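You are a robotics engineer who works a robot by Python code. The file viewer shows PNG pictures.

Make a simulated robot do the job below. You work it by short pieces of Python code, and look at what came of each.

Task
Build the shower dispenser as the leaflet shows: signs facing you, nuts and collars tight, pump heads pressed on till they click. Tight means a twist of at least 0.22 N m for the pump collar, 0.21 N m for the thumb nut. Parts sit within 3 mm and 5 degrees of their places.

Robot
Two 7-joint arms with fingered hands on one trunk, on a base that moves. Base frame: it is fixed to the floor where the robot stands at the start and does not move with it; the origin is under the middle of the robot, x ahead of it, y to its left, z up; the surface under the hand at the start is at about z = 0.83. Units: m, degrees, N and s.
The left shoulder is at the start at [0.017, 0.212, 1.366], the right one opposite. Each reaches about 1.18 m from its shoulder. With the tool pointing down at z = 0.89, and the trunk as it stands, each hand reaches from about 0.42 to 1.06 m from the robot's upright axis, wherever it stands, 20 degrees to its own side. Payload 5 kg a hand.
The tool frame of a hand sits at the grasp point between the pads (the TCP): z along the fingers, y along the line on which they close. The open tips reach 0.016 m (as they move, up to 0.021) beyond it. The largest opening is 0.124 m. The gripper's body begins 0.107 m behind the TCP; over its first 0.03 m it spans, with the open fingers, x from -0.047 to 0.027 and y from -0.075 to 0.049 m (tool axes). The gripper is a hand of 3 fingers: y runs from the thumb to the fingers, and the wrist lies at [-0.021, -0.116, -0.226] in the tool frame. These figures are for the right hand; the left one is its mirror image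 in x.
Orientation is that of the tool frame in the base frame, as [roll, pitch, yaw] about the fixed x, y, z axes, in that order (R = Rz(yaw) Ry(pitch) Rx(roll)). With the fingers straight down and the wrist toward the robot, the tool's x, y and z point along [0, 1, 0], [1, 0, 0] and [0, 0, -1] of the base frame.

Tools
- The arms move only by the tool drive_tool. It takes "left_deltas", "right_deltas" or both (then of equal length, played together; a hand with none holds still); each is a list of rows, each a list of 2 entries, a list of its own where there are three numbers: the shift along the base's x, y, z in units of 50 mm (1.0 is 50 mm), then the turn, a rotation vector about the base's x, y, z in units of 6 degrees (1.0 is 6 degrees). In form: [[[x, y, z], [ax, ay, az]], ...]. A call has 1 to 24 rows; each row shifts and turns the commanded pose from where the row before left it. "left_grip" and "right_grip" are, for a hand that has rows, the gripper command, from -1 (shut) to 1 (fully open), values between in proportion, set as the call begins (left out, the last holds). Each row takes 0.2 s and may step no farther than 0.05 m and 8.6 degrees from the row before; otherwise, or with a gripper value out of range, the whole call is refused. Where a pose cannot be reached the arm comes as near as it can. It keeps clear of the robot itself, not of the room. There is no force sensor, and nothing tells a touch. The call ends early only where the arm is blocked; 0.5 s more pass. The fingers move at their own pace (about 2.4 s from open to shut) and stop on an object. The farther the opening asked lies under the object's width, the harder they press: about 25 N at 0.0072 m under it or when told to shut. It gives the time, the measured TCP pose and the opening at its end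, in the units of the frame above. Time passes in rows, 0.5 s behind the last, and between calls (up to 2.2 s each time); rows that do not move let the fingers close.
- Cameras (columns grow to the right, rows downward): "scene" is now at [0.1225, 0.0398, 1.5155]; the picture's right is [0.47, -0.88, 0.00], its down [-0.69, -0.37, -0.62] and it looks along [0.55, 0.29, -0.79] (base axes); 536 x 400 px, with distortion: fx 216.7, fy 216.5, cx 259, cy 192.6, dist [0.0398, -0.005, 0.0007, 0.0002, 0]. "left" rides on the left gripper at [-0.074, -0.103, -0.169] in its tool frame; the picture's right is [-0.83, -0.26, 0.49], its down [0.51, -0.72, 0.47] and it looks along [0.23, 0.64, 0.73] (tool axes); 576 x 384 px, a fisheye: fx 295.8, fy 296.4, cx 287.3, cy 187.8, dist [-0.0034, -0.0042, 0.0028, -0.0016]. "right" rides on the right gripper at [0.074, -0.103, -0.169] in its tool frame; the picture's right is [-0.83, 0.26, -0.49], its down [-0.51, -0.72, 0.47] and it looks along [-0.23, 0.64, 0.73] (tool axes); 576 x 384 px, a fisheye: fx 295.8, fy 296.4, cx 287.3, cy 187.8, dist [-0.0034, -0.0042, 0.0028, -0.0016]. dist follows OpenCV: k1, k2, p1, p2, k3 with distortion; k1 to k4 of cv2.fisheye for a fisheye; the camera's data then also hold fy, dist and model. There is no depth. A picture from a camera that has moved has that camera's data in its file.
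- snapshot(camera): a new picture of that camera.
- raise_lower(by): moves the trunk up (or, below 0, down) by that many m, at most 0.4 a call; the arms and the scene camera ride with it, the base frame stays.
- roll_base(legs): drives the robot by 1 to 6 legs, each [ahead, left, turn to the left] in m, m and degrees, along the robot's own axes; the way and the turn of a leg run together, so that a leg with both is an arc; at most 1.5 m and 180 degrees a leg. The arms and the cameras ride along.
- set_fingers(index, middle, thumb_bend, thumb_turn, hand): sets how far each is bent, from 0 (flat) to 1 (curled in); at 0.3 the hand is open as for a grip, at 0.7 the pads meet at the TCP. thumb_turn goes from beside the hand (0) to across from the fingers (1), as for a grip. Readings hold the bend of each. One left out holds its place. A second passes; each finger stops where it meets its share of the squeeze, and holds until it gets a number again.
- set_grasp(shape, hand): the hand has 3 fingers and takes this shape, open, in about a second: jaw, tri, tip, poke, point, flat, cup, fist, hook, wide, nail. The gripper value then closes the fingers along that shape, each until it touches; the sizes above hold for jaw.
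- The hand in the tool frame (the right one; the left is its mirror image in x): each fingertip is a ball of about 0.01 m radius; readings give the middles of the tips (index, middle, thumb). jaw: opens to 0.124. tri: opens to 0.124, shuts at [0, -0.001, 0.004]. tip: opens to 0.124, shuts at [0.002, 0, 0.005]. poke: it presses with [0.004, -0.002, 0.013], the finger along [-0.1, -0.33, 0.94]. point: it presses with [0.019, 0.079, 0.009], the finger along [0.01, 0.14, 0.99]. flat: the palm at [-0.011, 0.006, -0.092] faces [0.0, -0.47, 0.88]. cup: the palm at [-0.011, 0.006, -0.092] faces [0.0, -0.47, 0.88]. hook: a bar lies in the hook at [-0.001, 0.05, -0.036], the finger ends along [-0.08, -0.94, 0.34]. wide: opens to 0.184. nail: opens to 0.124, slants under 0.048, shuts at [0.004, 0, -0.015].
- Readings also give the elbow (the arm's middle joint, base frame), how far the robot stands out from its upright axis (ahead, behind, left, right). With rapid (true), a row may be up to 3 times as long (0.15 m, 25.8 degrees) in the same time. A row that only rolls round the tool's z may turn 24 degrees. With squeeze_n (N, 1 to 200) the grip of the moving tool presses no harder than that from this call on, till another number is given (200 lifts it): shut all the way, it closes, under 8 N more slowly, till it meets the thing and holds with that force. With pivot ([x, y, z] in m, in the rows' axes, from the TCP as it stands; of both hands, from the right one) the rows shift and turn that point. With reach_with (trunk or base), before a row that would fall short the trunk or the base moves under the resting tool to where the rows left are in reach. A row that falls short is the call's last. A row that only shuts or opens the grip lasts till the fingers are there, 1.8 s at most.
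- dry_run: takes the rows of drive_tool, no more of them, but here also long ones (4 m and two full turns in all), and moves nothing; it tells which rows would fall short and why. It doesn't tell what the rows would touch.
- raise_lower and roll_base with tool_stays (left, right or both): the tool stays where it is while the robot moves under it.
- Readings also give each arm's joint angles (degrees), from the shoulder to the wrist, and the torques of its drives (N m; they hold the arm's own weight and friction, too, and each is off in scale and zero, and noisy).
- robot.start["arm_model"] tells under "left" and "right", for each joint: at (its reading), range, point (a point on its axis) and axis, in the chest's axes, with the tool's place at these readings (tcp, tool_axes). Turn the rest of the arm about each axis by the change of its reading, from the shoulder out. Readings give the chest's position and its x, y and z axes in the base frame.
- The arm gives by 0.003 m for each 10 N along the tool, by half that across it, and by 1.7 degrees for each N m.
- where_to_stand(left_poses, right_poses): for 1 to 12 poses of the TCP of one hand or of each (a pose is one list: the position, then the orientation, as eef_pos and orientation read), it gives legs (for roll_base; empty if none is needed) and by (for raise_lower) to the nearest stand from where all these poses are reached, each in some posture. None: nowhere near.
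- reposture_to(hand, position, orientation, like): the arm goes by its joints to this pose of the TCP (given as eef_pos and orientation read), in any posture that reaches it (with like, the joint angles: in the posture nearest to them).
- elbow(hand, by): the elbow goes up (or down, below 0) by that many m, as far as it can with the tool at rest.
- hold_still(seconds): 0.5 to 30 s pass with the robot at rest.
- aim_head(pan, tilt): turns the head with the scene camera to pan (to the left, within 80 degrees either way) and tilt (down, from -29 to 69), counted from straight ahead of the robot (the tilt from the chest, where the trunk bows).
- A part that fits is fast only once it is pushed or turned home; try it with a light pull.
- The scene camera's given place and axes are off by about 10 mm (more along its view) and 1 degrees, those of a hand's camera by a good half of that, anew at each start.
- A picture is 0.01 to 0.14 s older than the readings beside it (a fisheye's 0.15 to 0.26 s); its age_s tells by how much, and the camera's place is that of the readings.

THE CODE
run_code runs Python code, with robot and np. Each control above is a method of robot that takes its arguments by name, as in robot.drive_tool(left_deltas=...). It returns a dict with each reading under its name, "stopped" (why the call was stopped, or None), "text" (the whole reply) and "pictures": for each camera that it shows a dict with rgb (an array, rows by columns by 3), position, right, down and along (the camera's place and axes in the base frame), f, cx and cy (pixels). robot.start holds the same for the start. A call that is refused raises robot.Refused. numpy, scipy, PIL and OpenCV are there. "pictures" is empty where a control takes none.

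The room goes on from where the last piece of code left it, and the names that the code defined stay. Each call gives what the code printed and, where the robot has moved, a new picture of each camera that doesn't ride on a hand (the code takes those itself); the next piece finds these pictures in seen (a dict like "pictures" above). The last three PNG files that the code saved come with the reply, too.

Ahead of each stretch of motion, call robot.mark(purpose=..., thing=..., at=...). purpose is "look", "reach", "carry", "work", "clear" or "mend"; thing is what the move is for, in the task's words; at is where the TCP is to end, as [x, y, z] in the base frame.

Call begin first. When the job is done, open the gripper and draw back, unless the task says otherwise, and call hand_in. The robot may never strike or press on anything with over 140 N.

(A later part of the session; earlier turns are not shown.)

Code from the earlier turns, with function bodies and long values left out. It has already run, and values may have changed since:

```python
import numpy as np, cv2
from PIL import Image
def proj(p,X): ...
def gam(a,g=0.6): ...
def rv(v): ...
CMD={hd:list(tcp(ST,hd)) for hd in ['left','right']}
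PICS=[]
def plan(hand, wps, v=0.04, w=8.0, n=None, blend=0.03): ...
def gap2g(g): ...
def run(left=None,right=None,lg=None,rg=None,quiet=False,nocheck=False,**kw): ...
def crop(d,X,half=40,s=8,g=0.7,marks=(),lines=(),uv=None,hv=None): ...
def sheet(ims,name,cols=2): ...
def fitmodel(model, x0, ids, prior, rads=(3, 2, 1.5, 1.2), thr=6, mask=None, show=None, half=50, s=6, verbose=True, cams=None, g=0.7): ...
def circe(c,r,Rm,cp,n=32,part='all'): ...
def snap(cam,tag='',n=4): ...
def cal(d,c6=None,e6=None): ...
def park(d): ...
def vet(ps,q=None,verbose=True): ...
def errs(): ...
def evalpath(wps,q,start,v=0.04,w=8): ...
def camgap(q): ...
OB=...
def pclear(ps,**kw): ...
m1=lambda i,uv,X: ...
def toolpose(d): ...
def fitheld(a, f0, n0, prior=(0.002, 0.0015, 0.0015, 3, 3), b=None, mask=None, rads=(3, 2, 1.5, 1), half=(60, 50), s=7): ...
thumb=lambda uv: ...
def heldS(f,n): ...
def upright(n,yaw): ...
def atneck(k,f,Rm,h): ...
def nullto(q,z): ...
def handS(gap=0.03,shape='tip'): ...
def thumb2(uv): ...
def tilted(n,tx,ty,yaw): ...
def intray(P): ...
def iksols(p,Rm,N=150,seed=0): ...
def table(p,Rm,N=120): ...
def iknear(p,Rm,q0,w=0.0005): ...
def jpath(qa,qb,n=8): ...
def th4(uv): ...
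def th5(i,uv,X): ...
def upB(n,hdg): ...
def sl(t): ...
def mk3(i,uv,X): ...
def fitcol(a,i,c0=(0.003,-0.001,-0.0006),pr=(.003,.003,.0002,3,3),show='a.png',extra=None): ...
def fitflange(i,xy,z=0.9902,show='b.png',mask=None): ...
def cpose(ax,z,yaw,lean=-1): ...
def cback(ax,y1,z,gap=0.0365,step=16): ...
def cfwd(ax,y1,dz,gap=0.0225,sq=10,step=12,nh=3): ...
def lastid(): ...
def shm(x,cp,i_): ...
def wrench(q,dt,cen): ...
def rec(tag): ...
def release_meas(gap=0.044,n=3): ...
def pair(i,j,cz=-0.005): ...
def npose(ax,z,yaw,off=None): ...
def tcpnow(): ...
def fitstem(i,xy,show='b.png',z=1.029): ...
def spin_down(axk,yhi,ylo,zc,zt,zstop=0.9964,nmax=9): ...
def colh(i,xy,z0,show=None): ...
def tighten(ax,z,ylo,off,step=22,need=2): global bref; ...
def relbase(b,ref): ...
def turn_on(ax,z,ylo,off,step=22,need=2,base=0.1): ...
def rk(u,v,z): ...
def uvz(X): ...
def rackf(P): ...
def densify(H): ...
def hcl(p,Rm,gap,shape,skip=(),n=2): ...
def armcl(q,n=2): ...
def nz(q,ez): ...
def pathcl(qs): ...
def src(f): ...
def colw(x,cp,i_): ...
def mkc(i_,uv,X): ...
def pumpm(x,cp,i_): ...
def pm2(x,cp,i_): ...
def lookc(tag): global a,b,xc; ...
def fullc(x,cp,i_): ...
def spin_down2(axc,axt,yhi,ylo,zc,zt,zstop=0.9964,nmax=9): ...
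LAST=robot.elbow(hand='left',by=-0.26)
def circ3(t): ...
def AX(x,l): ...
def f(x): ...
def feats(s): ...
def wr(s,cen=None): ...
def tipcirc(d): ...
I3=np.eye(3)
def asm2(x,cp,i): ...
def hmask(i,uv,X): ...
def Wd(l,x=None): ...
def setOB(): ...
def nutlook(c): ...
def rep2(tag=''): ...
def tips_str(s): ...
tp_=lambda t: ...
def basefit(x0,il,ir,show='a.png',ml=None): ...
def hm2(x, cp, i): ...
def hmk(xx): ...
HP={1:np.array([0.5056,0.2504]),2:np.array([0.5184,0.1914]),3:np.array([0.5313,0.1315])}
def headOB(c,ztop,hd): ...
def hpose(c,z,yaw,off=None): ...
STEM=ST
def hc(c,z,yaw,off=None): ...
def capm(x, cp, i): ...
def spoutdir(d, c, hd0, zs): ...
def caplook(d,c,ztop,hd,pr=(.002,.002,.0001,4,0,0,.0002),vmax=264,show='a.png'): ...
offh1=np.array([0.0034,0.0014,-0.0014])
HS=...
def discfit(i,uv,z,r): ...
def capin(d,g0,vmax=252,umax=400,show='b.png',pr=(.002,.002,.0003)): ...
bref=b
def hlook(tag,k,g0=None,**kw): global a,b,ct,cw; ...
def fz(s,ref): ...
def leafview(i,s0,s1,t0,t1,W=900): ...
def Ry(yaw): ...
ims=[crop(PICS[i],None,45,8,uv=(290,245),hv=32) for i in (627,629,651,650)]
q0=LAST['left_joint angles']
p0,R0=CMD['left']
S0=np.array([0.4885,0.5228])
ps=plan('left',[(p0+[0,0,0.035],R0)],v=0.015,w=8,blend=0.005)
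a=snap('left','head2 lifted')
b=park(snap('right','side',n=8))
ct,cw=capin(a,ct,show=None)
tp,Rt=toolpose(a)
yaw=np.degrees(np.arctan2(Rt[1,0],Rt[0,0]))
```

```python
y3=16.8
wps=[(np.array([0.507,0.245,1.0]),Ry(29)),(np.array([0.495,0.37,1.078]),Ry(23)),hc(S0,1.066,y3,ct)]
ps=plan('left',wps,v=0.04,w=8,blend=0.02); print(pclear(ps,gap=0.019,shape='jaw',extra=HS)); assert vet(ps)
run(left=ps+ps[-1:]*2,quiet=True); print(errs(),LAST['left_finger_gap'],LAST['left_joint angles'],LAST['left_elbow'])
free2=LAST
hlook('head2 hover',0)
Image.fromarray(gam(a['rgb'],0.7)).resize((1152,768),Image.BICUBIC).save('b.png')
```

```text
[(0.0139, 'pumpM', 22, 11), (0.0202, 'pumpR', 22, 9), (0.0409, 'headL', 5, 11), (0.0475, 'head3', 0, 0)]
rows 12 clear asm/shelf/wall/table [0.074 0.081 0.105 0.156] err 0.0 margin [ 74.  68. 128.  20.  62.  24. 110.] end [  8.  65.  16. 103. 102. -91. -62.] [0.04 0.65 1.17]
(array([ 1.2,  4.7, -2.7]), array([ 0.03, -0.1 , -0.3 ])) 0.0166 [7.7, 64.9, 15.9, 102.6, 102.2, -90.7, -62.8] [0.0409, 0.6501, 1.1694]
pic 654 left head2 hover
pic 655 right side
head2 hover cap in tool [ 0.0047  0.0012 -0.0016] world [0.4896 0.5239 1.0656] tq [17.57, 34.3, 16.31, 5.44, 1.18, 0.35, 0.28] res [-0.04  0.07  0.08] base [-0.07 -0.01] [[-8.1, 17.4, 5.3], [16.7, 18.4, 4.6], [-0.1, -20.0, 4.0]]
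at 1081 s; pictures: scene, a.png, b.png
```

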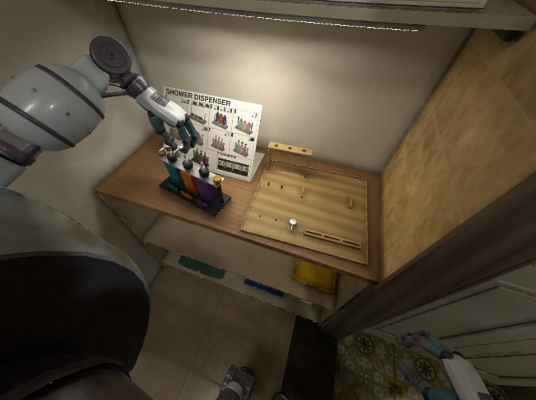

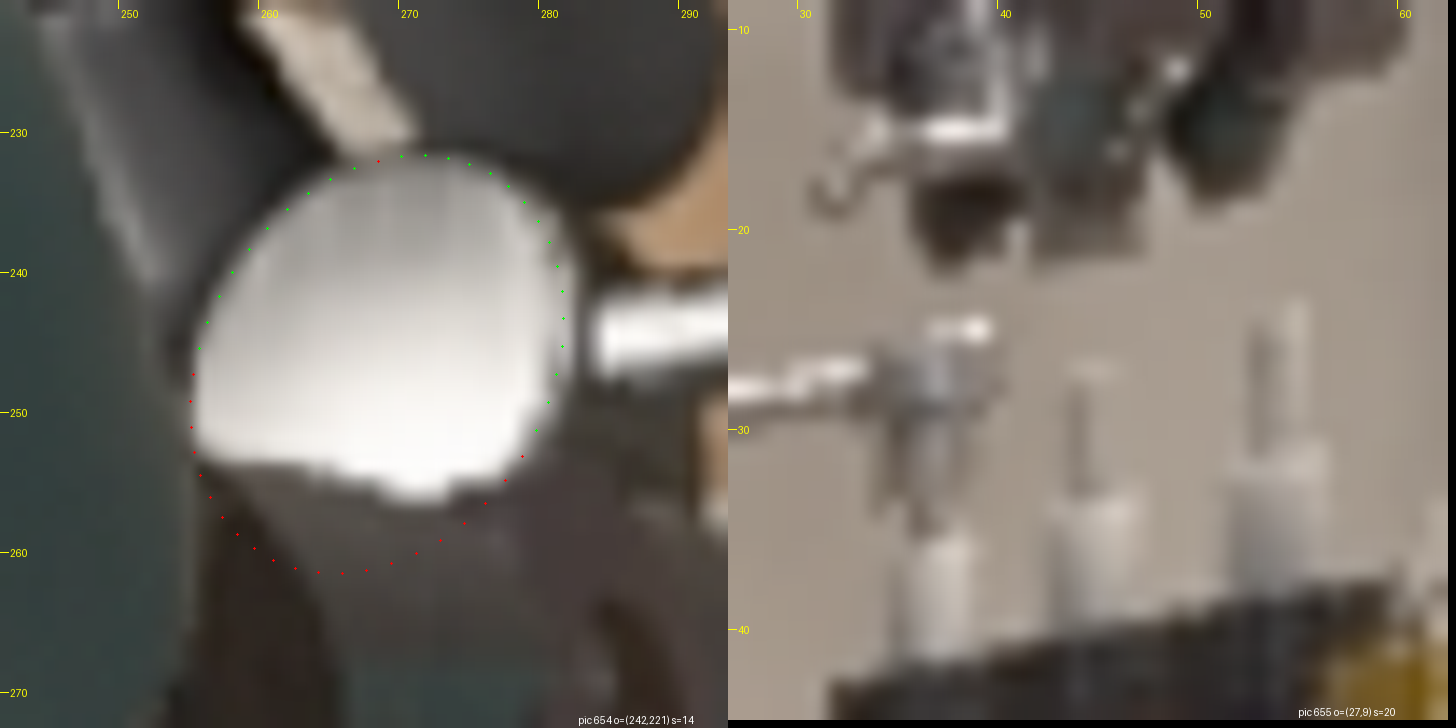

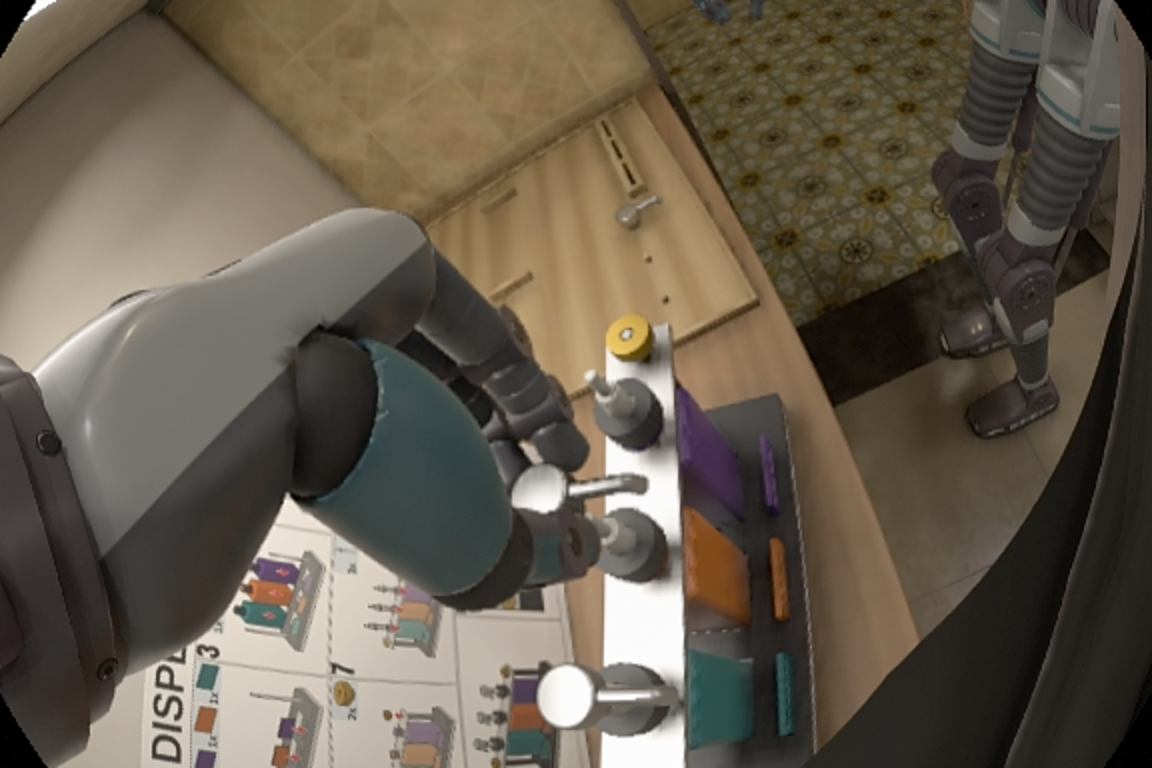

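```python
i=a['id']
print('purple stem',discfit(i,(295.5,188),1.029,0.0034))
ca=cal(a)
xL=fitmodel(lambda x,cp,i_:[circe(np.r_[x,1.040],0.0117,I3,cp,48)],STEM[1],[i],[.003,.003],rads=(3,2,1),thr=3,verbose=False); print('teal cap',xL)
def circ(c,z,r): return np.array([np.r_[c[:2]+r*np.array([np.cos(t),np.sin(t)]),z] for t in np.linspace(0,2*np.pi,25)])
L=[]
for c in (S0,np.array([0.4858,0.4513])):
    L+= [circ(c,1.029,0.0034),circ(c,1.0127,0.007),circ(c,0.994,0.018)]
im1=crop(a,None,45,8,uv=(305,245),hv=70)
from PIL import ImageDraw
dr=ImageDraw.Draw(im1)
for P in L:
    uv=proj(ca,P); 
    for u,v in uv: 
        X=(u+0.5-(305-45))*8; Y=(v+0.5-(245-70))*8; dr.ellipse([X-1,Y-1,X+1,Y+1],fill=(0,255,0))
im2=crop(a,None,45,8,uv=(305,315),hv=70)
sheet([im1,im2],'a.png')
```

```text
purple stem [0.4858 0.4518]
teal cap [0.493  0.5961]
at 1081 s; pictures: a.png
```

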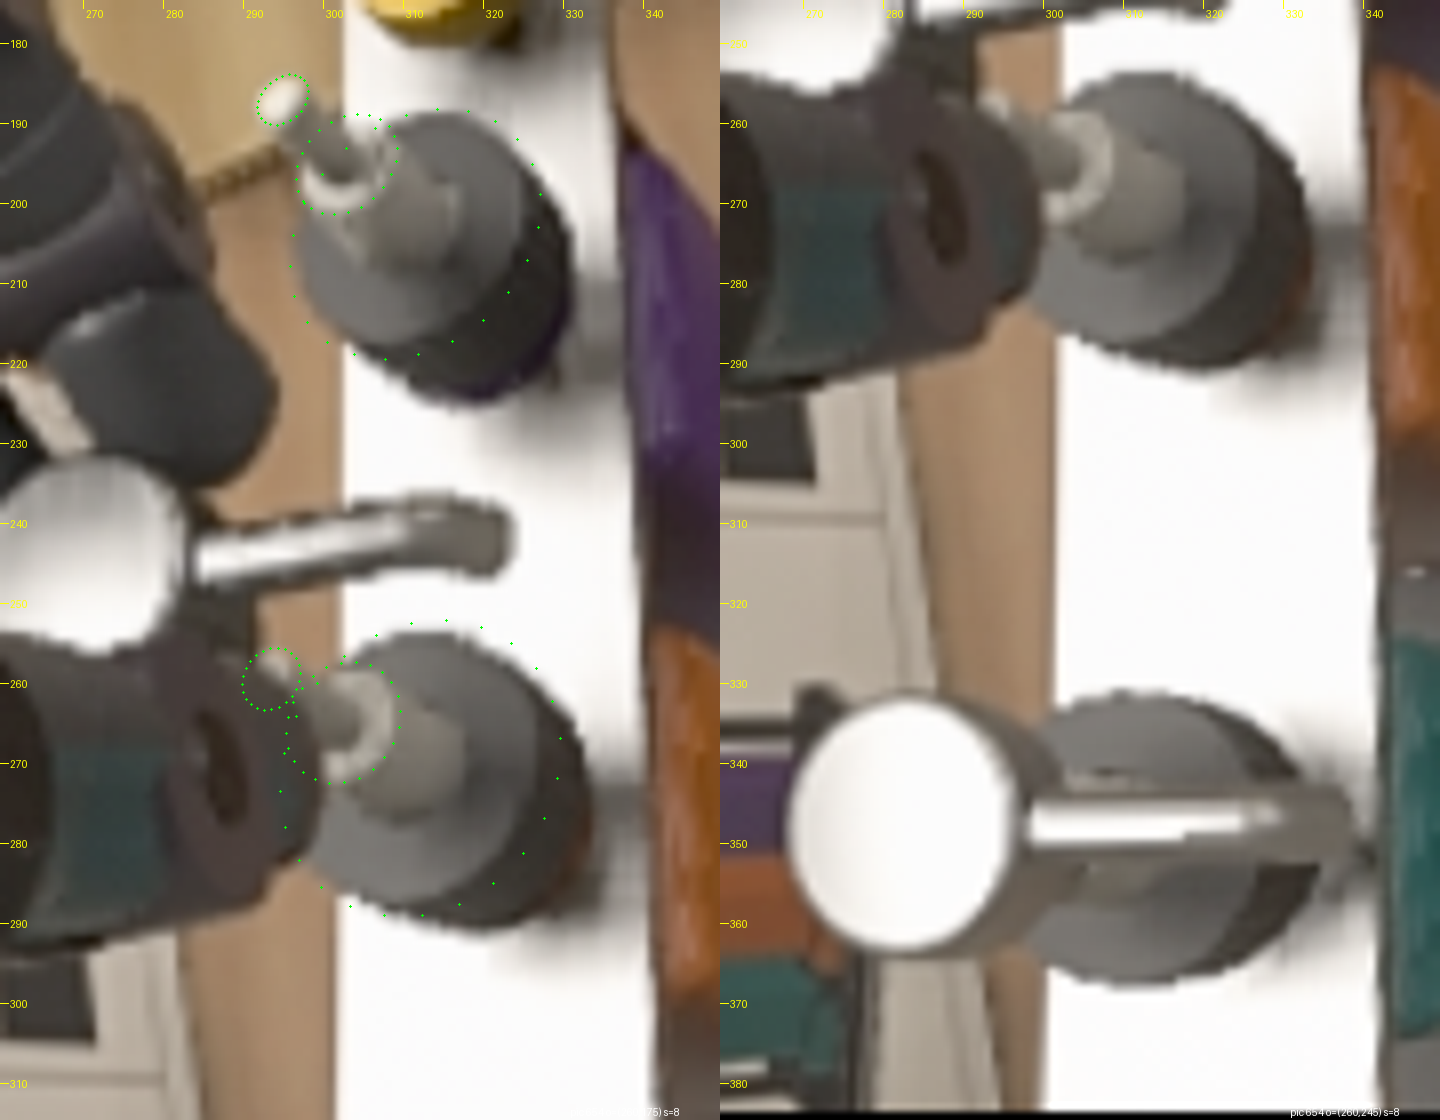

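```python
def over(d,Ls,uv0,half,s,hv=None,g=0.7,cols=None):
    hv=hv or half; im=crop(d,None,half,s,uv=uv0,hv=hv,g=g); dr=ImageDraw.Draw(im); c_=cal(d)
    for k,P in enumerate(Ls):
        for u,v in proj(c_,P):
            X=(u+0.5-(uv0[0]-half))*s; Y=(v+0.5-(uv0[1]-hv))*s; dr.ellipse([X-1,Y-1,X+1,Y+1],fill=(0,255,0) if cols is None else cols[k])
    return im
def headL_(cw,hd):
    d=rv([0,0,hd])[:,0]; n=rv([0,0,hd])[:,1]; s_=np.linspace(0.012,0.034,12)[:,None]
    return [circ(cw,cw[2],0.0117),circ(cw,cw[2]-0.010,0.0117),circ(cw,cw[2]-0.022,0.007),cw+[0,0,-0.005]+s_*d]
im1=over(a,headL_(cw,177.4),(295,245),40,9,g=0.5)
im2=over(a,headL_(np.r_[xL,1.040],177.4),(305,343),40,9,g=0.5)
b630=park(PICS[630])
im3=crop(b,None,14,25,uv=(44,25),g=1.0); im4=crop(b630,None,14,25,uv=(37,28),g=1.0)
sheet([im1,im2,im3,im4],'a.png')
print(b['position'],cal(b)['position'] if isinstance(cal(b),dict) else '')
print(proj(cal(b),np.array([np.r_[S0,1.029],np.r_[S0,1.0127],np.r_[cw[:2],cw[2]-0.022],cw,np.r_[0.4858,0.4515,1.029],np.r_[0.4858,0.4515,1.0127]])))
```

```text
[ 0.1634 -0.2797  0.9879] [ 0.165  -0.2799  0.9961]
[[44.2138 27.0074]
 [44.2281 33.1609]
 [44.4859 21.4987]
 [44.6533 13.2296]
 [53.5348 24.3494]
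 [53.5068 30.9702]]
at 1081 s; pictures: a.png
```

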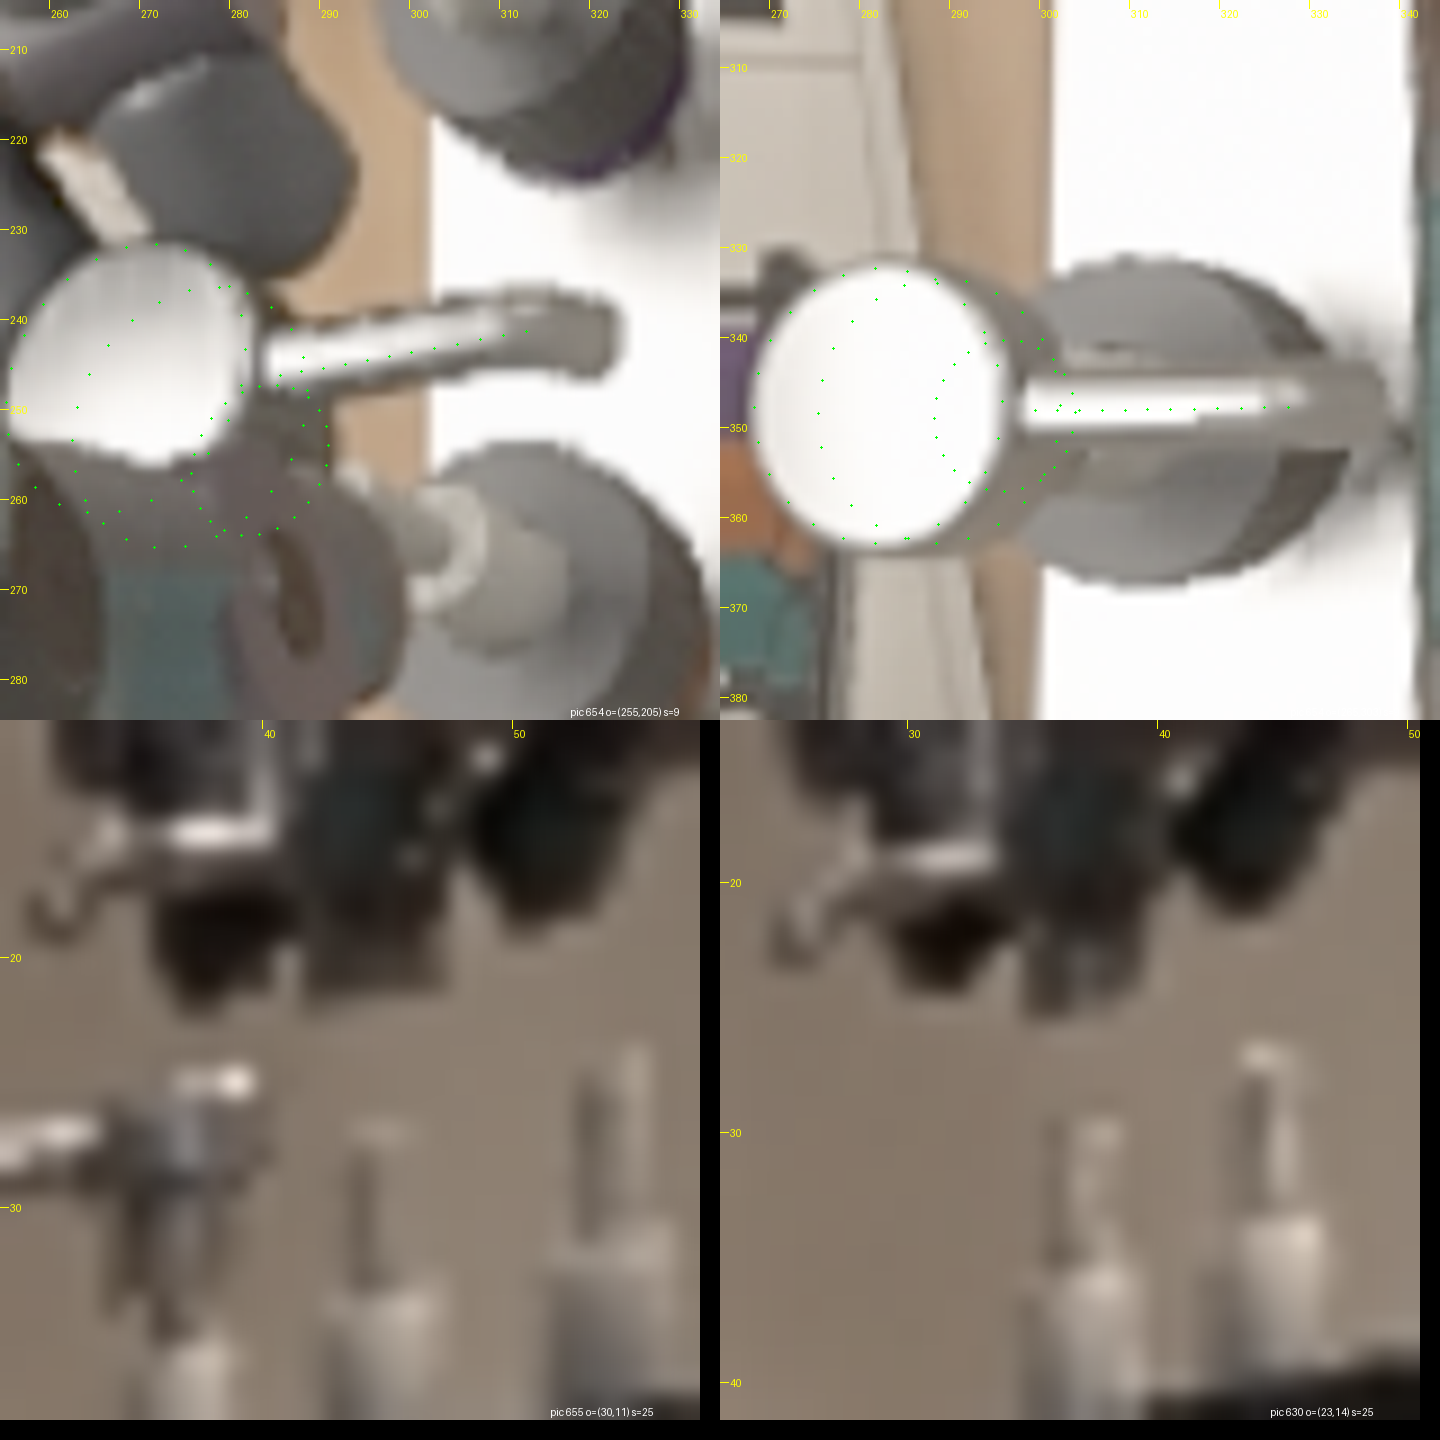

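```python
p,Rm=CMD['left']; Rz=rv([0,0,-0.8]); c=p+Rm@ct
g=(c+Rz@(p-c)+[-0.0001,-0.0009,-0.0180],Rz@Rm)
ps=plan('left',[((g[0]+[0,0,0.012]),g[1]),g],v=0.006,w=8,blend=0.002); print(len(ps))
run(left=ps+ps[-1:],quiet=True); print(errs(),LAST['left_finger_gap'],fz(LAST,free2))
hlook('head2 on stem',0)
```

```text
4
(array([-0.9,  3.7, -1.9]), array([ 0.06, -0.19,  0.1 ])) 0.0182 [-0.7 -0.8 -3.1]
pic 656 left head2 on stem
pic 657 right side
head2 on stem cap in tool [ 0.0052  0.0014 -0.0016] world [0.4879 0.5225 1.0482] tq [15.19, 32.33, 15.3, 5.41, 1.06, 0.07, 0.21] res [-0.17 -0.19  0.01] base [ 0.01 -0.  ] [[-8.0, 16.9, 4.1], [14.5, 18.0, 4.8], [0.7, -20.3, 3.2]]
at 1082 s; pictures: scene, a.png
```

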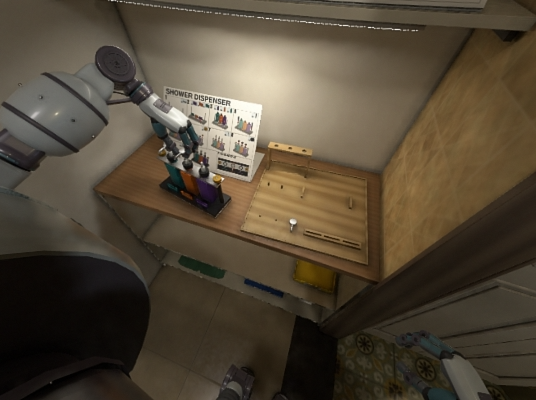

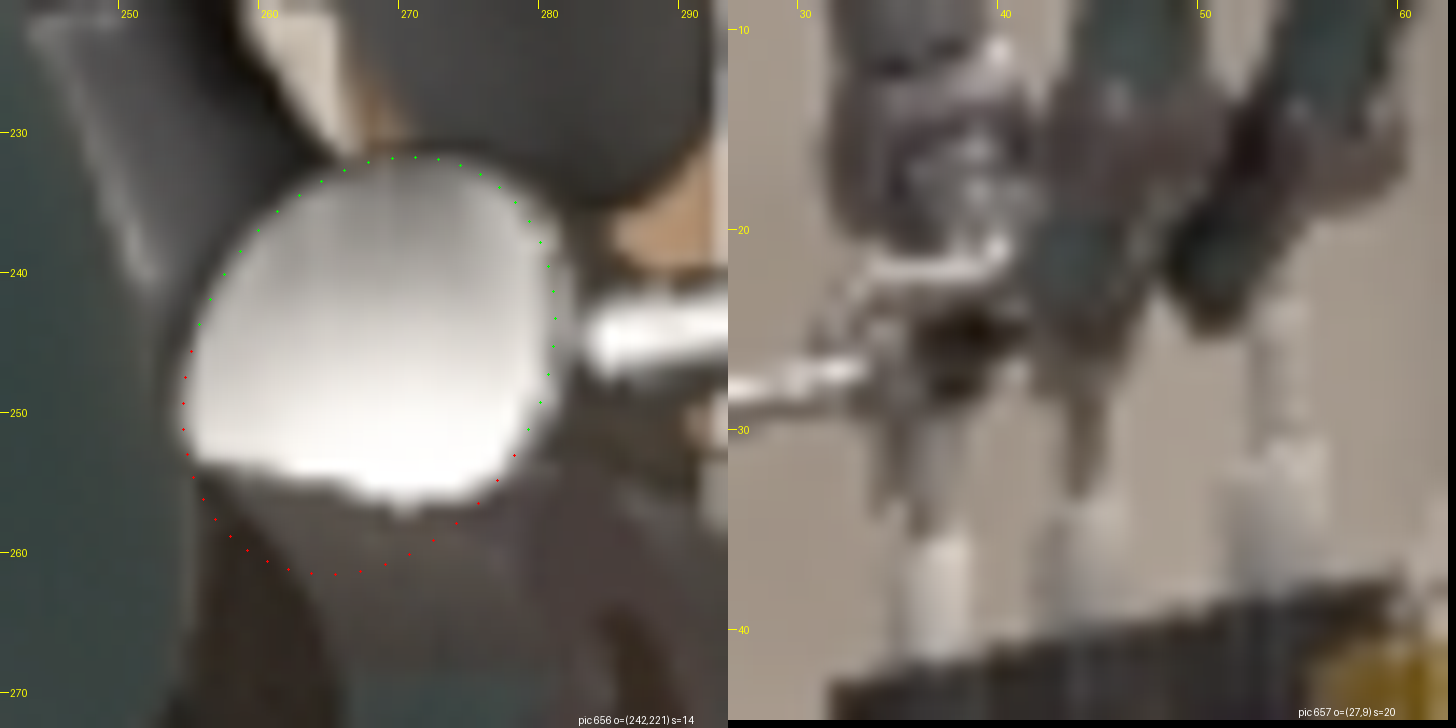

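```python
for i in (629,631,633,635,637,639,641,643,645):
    d=PICS[i]; s=d['st']; print(i,d['tag'],d['cmd']['left'][0].round(4),s['left_eef_pos'],s['left_finger_gap'],fz(s,PICS[631]['st']),s['left_joint torques'])
free2=LAST; print(CMD['left'][0],LAST['left_eef_pos'])
sheet([over(a,headL_(cw,177.4)+[circ(S0,1.0127,0.007)],(295,245),40,9,g=0.5),crop(b,None,14,25,uv=(44,27),g=1.0)],'a.png')
```

```text
629 head1 hover [0.488  0.5896 1.0671] [0.4893, 0.5954, 1.0649] 0.0179 [-1.2  3.   3.4] [16.56, 36.59, 16.09, 5.66, 1.21, 0.24, 0.29]
631 head1 on stem [0.4877 0.589  1.0481] [0.4892, 0.5943, 1.0468] 0.0175 [0. 0. 0.] [15.31, 34.17, 14.29, 6.7, 1.43, 0.45, 0.25]
633 head1 deeper [0.4877 0.589  1.0421] [0.488, 0.593, 1.0436] 0.0178 [ 0.7 -1.3 -6.6] [11.97, 31.06, 11.48, 5.82, 1.0, 0.43, 0.16]
635 press [0.4877 0.589  1.0391] [0.4889, 0.5934, 1.0397] 0.0167 [ 0.7 -1.2 -5. ] [14.02, 31.37, 11.92, 5.85, 1.17, 0.45, 0.11]
637 press [0.4877 0.589  1.0361] [0.4885, 0.5937, 1.0395] 0.0168 [ 0.3 -1.6 -9.7] [11.53, 29.56, 9.66, 5.41, 0.66, 0.24, 0.2]
639 press [0.4877 0.589  1.0331] [0.4884, 0.5935, 1.0391] 0.017 [  0.3  -2.8 -13.7] [9.0, 27.92, 7.77, 5.18, 0.48, 0.12, 0.19]
641 press [0.4877 0.589  1.0281] [0.4881, 0.5934, 1.0392] 0.0174 [  1.5  -2.9 -22.1] [5.83, 24.54, 4.16, 3.34, -0.42, 0.13, -0.05]
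643 pull [0.4877 0.589  1.0466] [0.4891, 0.5946, 1.0418] 0.0159 [-0.2  1.4 10. ] [21.03, 37.77, 18.91, 7.53, 2.35, 0.68, 0.23]
645 head1 on [0.4877 0.589  1.0421] [0.4896, 0.593, 1.039] 0.0379 [-1.4  2.7  3.4] [16.74, 35.95, 16.29, 6.06, 1.28, 0.16, 0.19]
[0.4829 0.518  1.0489] [0.482, 0.5217, 1.047]
at 1082 s; pictures: a.png
```

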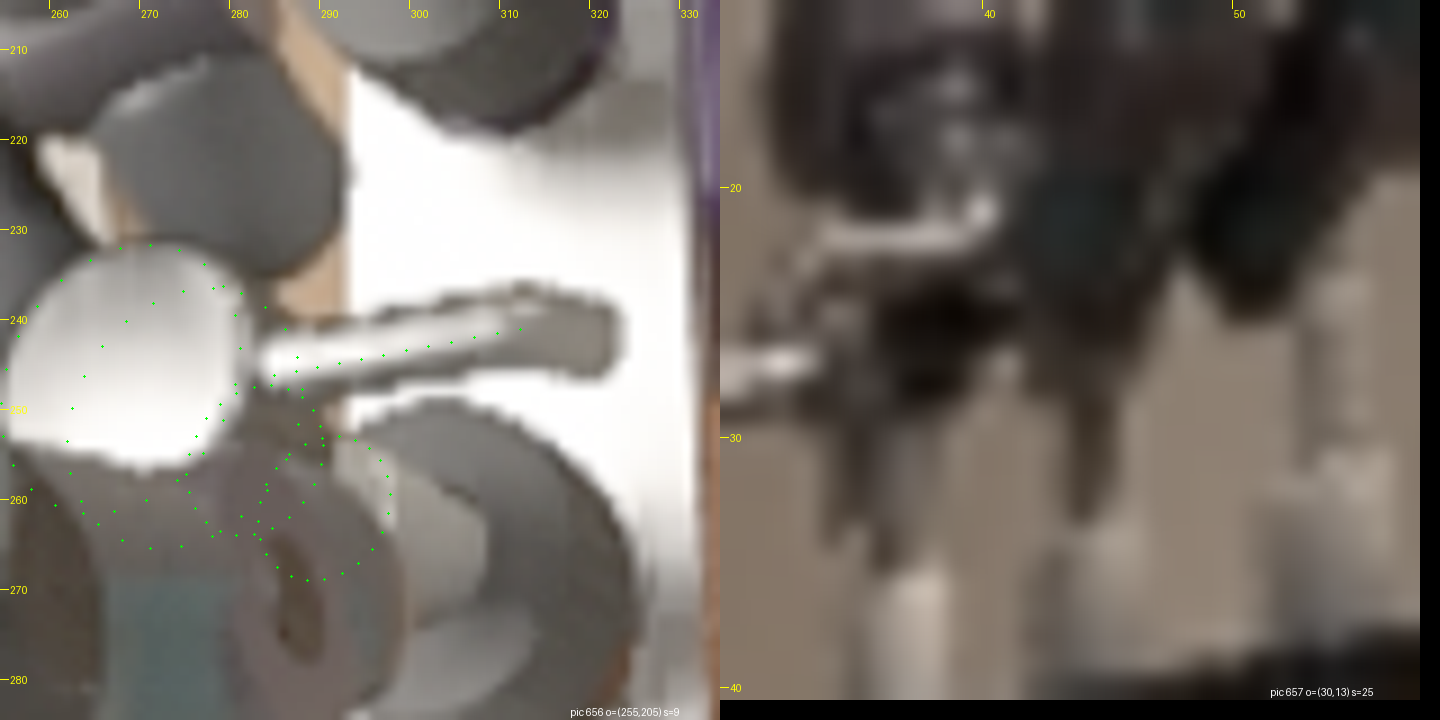

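```python
robot.mark(purpose='work',thing='pump head 2 on the orange pump',at=[0.483,0.522,1.039])
p,Rm=CMD['left']
ps=[(p+[0.0003,0,-0.003],Rm),(p+[0.0006,0,-0.006],Rm)]
run(left=ps,quiet=True); print(errs(),LAST['left_eef_pos'],LAST['left_finger_gap'],fz(LAST,free2))
hlook('head2 deeper',0)
```

```text
(array([ 0.6,  5.4, -0.4]), array([ 0.08, -0.29,  0.1 ])) [0.4841, 0.5234, 1.0425] 0.0171 [ 0.7 -0.4 -5.4]
pic 658 left head2 deeper
pic 659 right side
head2 deeper cap in tool [ 0.0053  0.0016 -0.0016] world [0.4889 0.5229 1.0443] tq [13.71, 30.46, 12.69, 4.34, 0.51, 0.03, 0.14] res [-0.72 -0.22 -0.06] base [-0.02 -0.02] [[-8.0, 16.9, 4.1], [14.5, 18.0, 4.8], [0.2, -19.3, 3.1]]
at 1083 s; pictures: scene, a.png
```

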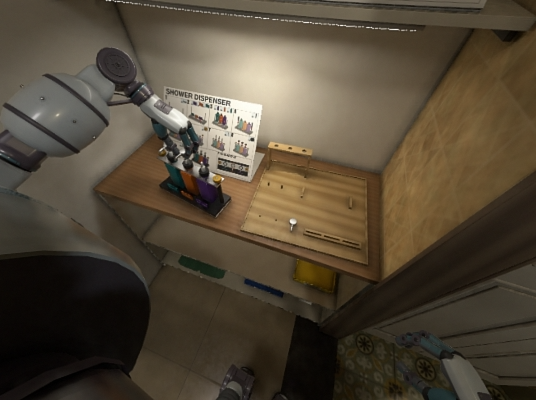

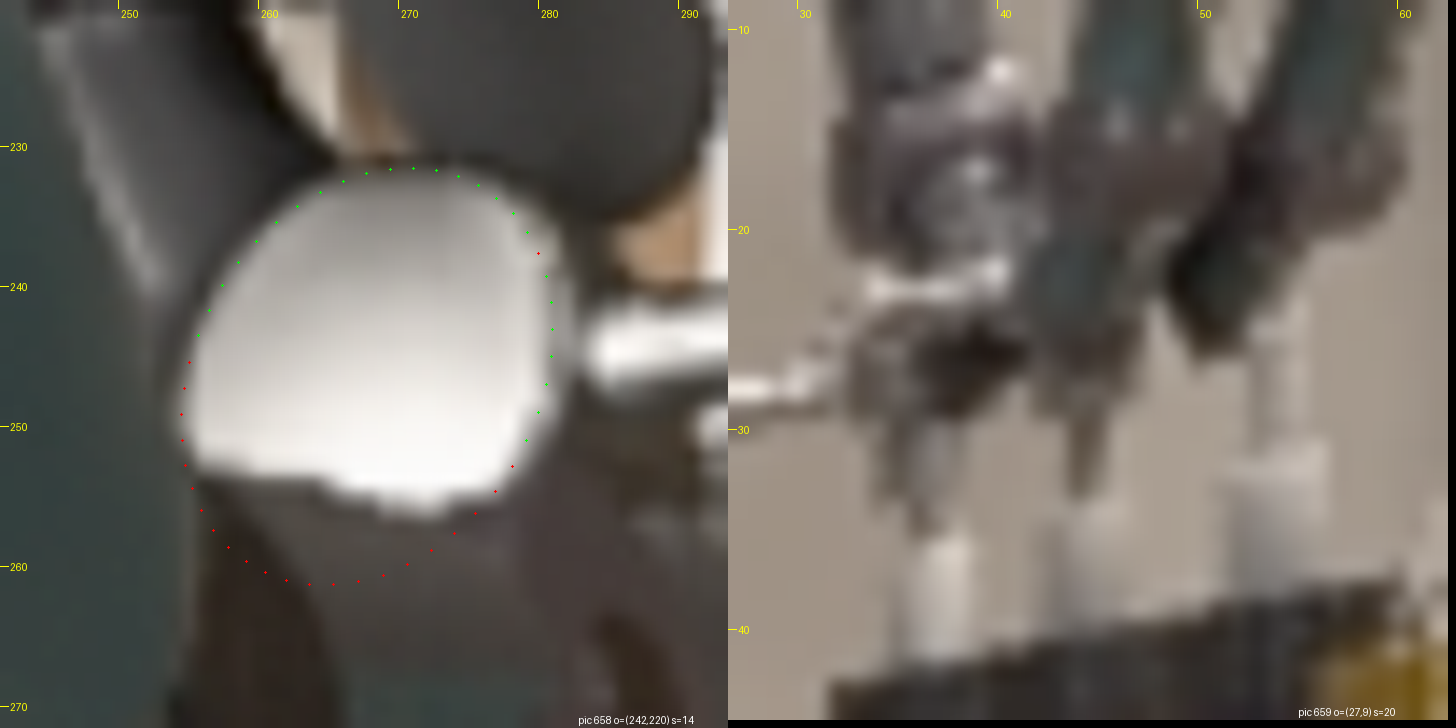

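```python
p,Rm=CMD['left']
ps=[(p,Rm)]+[(np.r_[p[:2],z],Rm) for z in (1.040,1.037,1.034,1.031,1.029)]
run(left=ps,lg=gap2g(0.008),squeeze_n=200,quiet=True); print(errs(),LAST['left_eef_pos'],LAST['left_finger_gap'],fz(LAST,free2))
hlook('head2 press',0)
```

```text
(array([0.7, 4.6, 7.4]), array([ 0.14, -0.48,  0.2 ])) [0.4842, 0.5226, 1.0364] 0.0174 [  2.3  -1.8 -20.2]
pic 660 left head2 press
pic 661 right side
head2 press cap in tool [ 0.0057  0.0026 -0.0016] world [0.4908 0.5218 1.0379] tq [6.88, 25.46, 6.32, 2.53, -0.95, -0.12, -0.04] res [-2.19 -0.37 -0.24] base [-0.23 -0.23] [[-9.5, 16.4, 4.6], [15.9, 17.2, 3.9], [-1.4, -18.6, 3.5]]
at 1085 s; pictures: scene, a.png
```

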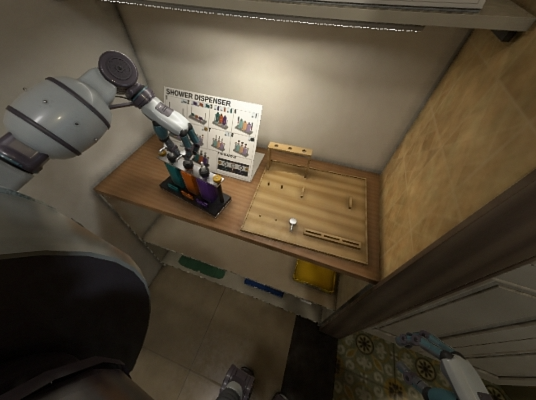

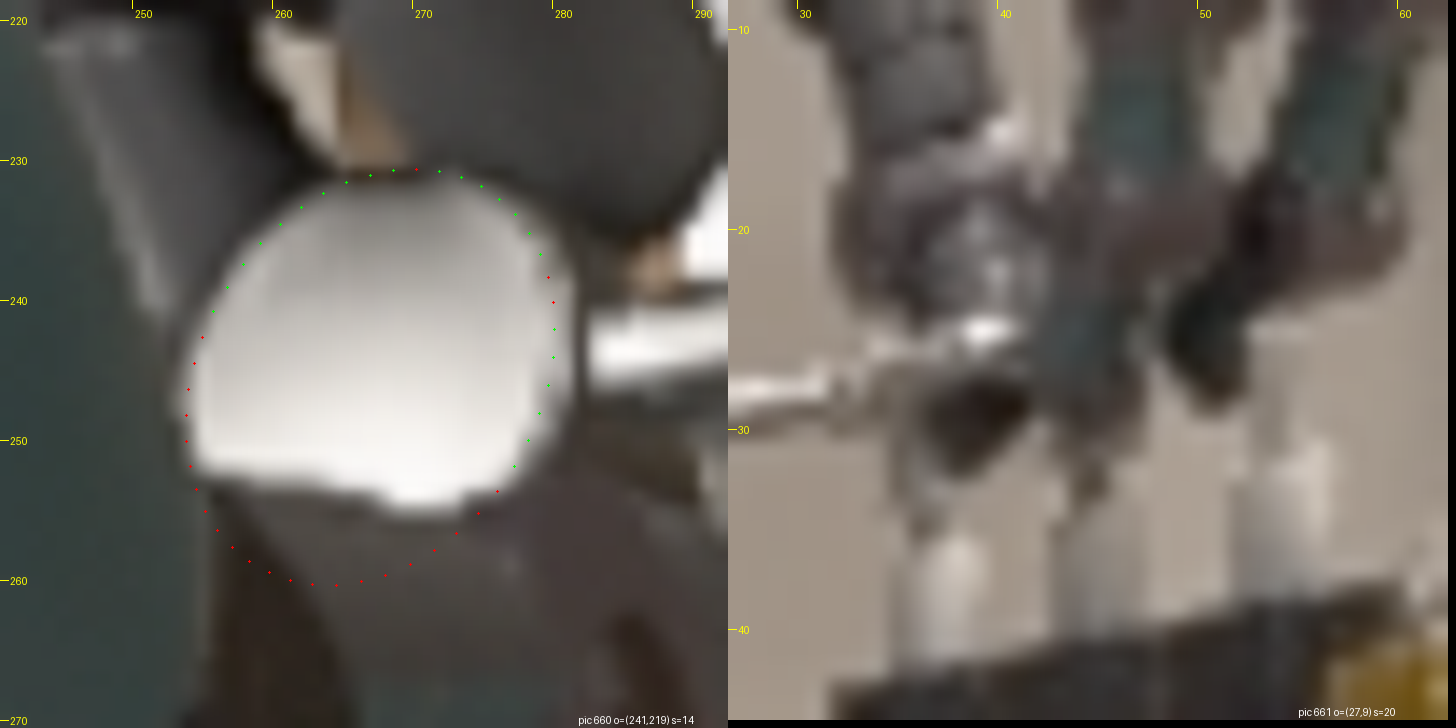

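```python
p,Rm=CMD['left']
ps=[(np.r_[p[:2],z],Rm) for z in (1.036,1.042,1.0448)]
run(left=ps,quiet=True); print(errs(),LAST['left_eef_pos'],LAST['left_finger_gap'],fz(LAST,free2))
hlook('head2 pull',0)
sheet([crop(park(PICS[k]),None,14,25,uv=(44,29),g=1.0) for k in (657,659,661,b['id'])],'b.png')
```

```text
(array([ 1.5,  5.1, -4.4]), array([ 0.06, -0.19,  0.  ])) [0.485, 0.5231, 1.0404] 0.0157 [ 0.2 -0.5  6.3]
pic 662 left head2 pull
pic 663 right side
head2 pull cap in tool [ 0.0051  0.0016 -0.0016] world [0.4904 0.5231 1.0414] tq [19.26, 34.01, 17.6, 6.33, 1.91, 0.37, 0.28] res [0.67 0.12 0.08] base [-0.05 -0.03] [[-9.5, 16.4, 4.6], [15.8, 17.9, 4.9], [-1.4, -17.8, 3.4]]
at 1086 s; pictures: scene, a.png, b.png
```

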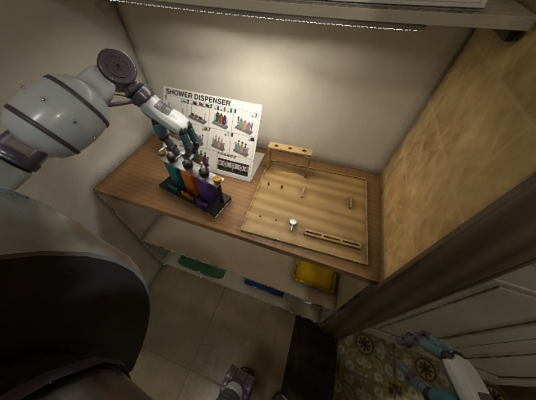

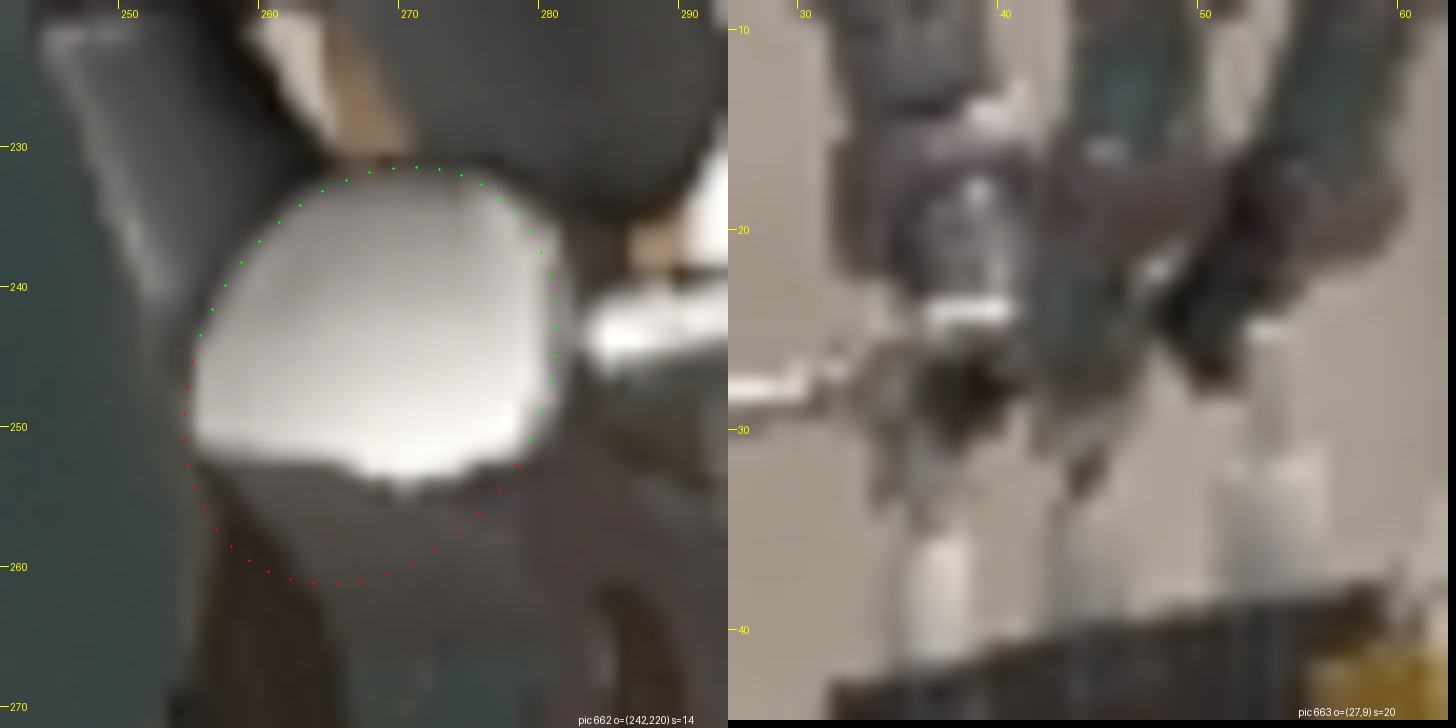

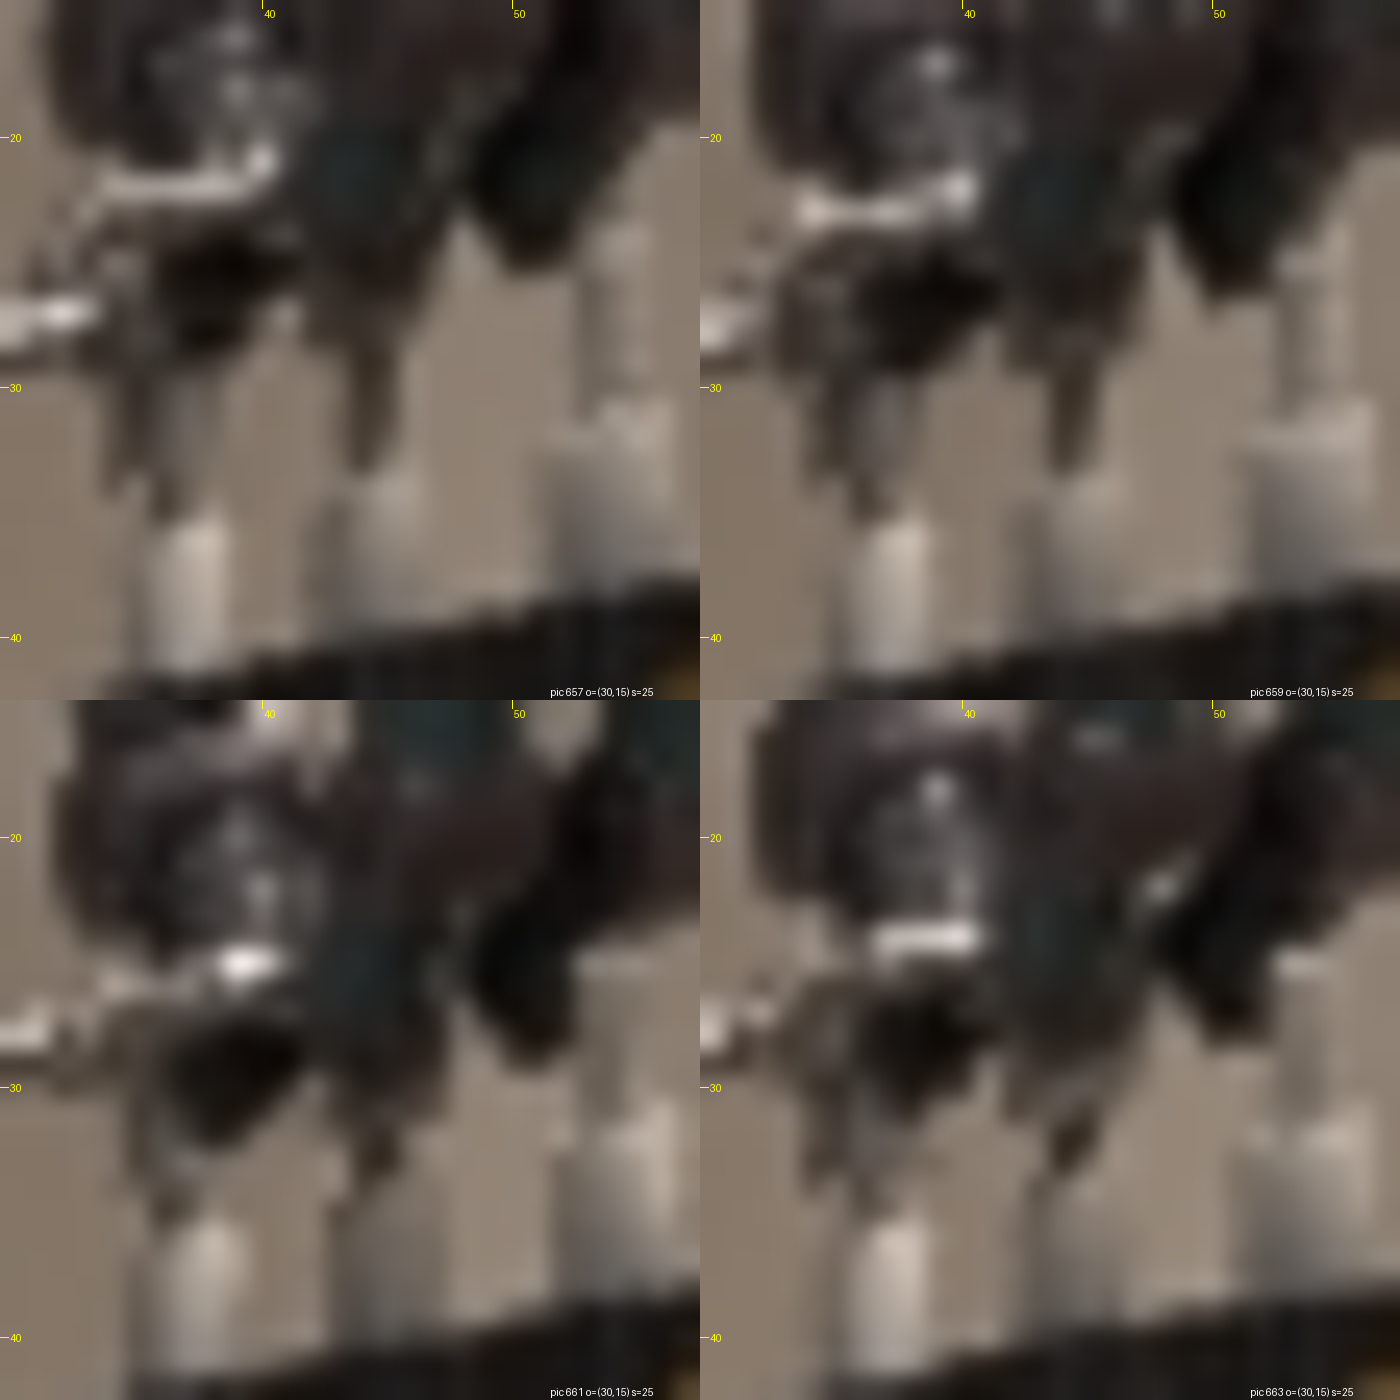

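```python
robot.mark(purpose='clear',thing='pump head 2',at=[0.485,0.523,1.075])
p,Rm=CMD['left']
ps=[(np.r_[p[:2],1.0418],Rm)]*3
run(left=ps,lg=gap2g(0.036),quiet=True); print(errs(),LAST['left_eef_pos'],LAST['left_finger_gap'],fz(LAST,free2))
a=snap('left','head2 on'); b=park(snap('right','side',n=8)); print(relbase(b,bref['id']))
xM=fitmodel(lambda x,cp,i_:[circe(np.r_[x,1.040],0.0117,I3,cp,48)],S0,[a['id']],[.003,.003],mask=lambda i,uv,X:(uv[:,1]<262)&(uv[:,0]>257),rads=(3,2,1),thr=3,verbose=False); print('orange cap',xM)
xL=fitmodel(lambda x,cp,i_:[circe(np.r_[x,1.040],0.0117,I3,cp,48)],STEM[1],[a['id']],[.003,.003],rads=(3,2,1),thr=3,verbose=False); print('teal cap',xL)
im1=over(a,headL_(np.r_[xM,1.040],177.4)+[circ(S0,1.0127,0.007)],(295,245),40,9,g=0.5)
sheet([im1,crop(b,None,14,25,uv=(44,29),g=1.0)],'a.png')
Image.fromarray(gam(a['rgb'],0.7)).resize((1152,768),Image.BICUBIC).save('b.png')
```

```text
(array([-0.3,  4.6, -4.4]), array([ 0.06, -0.19,  0.  ])) [0.4832, 0.5226, 1.0374] 0.0336 [0.6 0.4 2.3]
pic 664 left head2 on
pic 665 right side
[-0.   -0.01]
orange cap [0.4886 0.5246]
teal cap [0.4911 0.5967]
at 1087 s; pictures: scene, a.png, b.png
```

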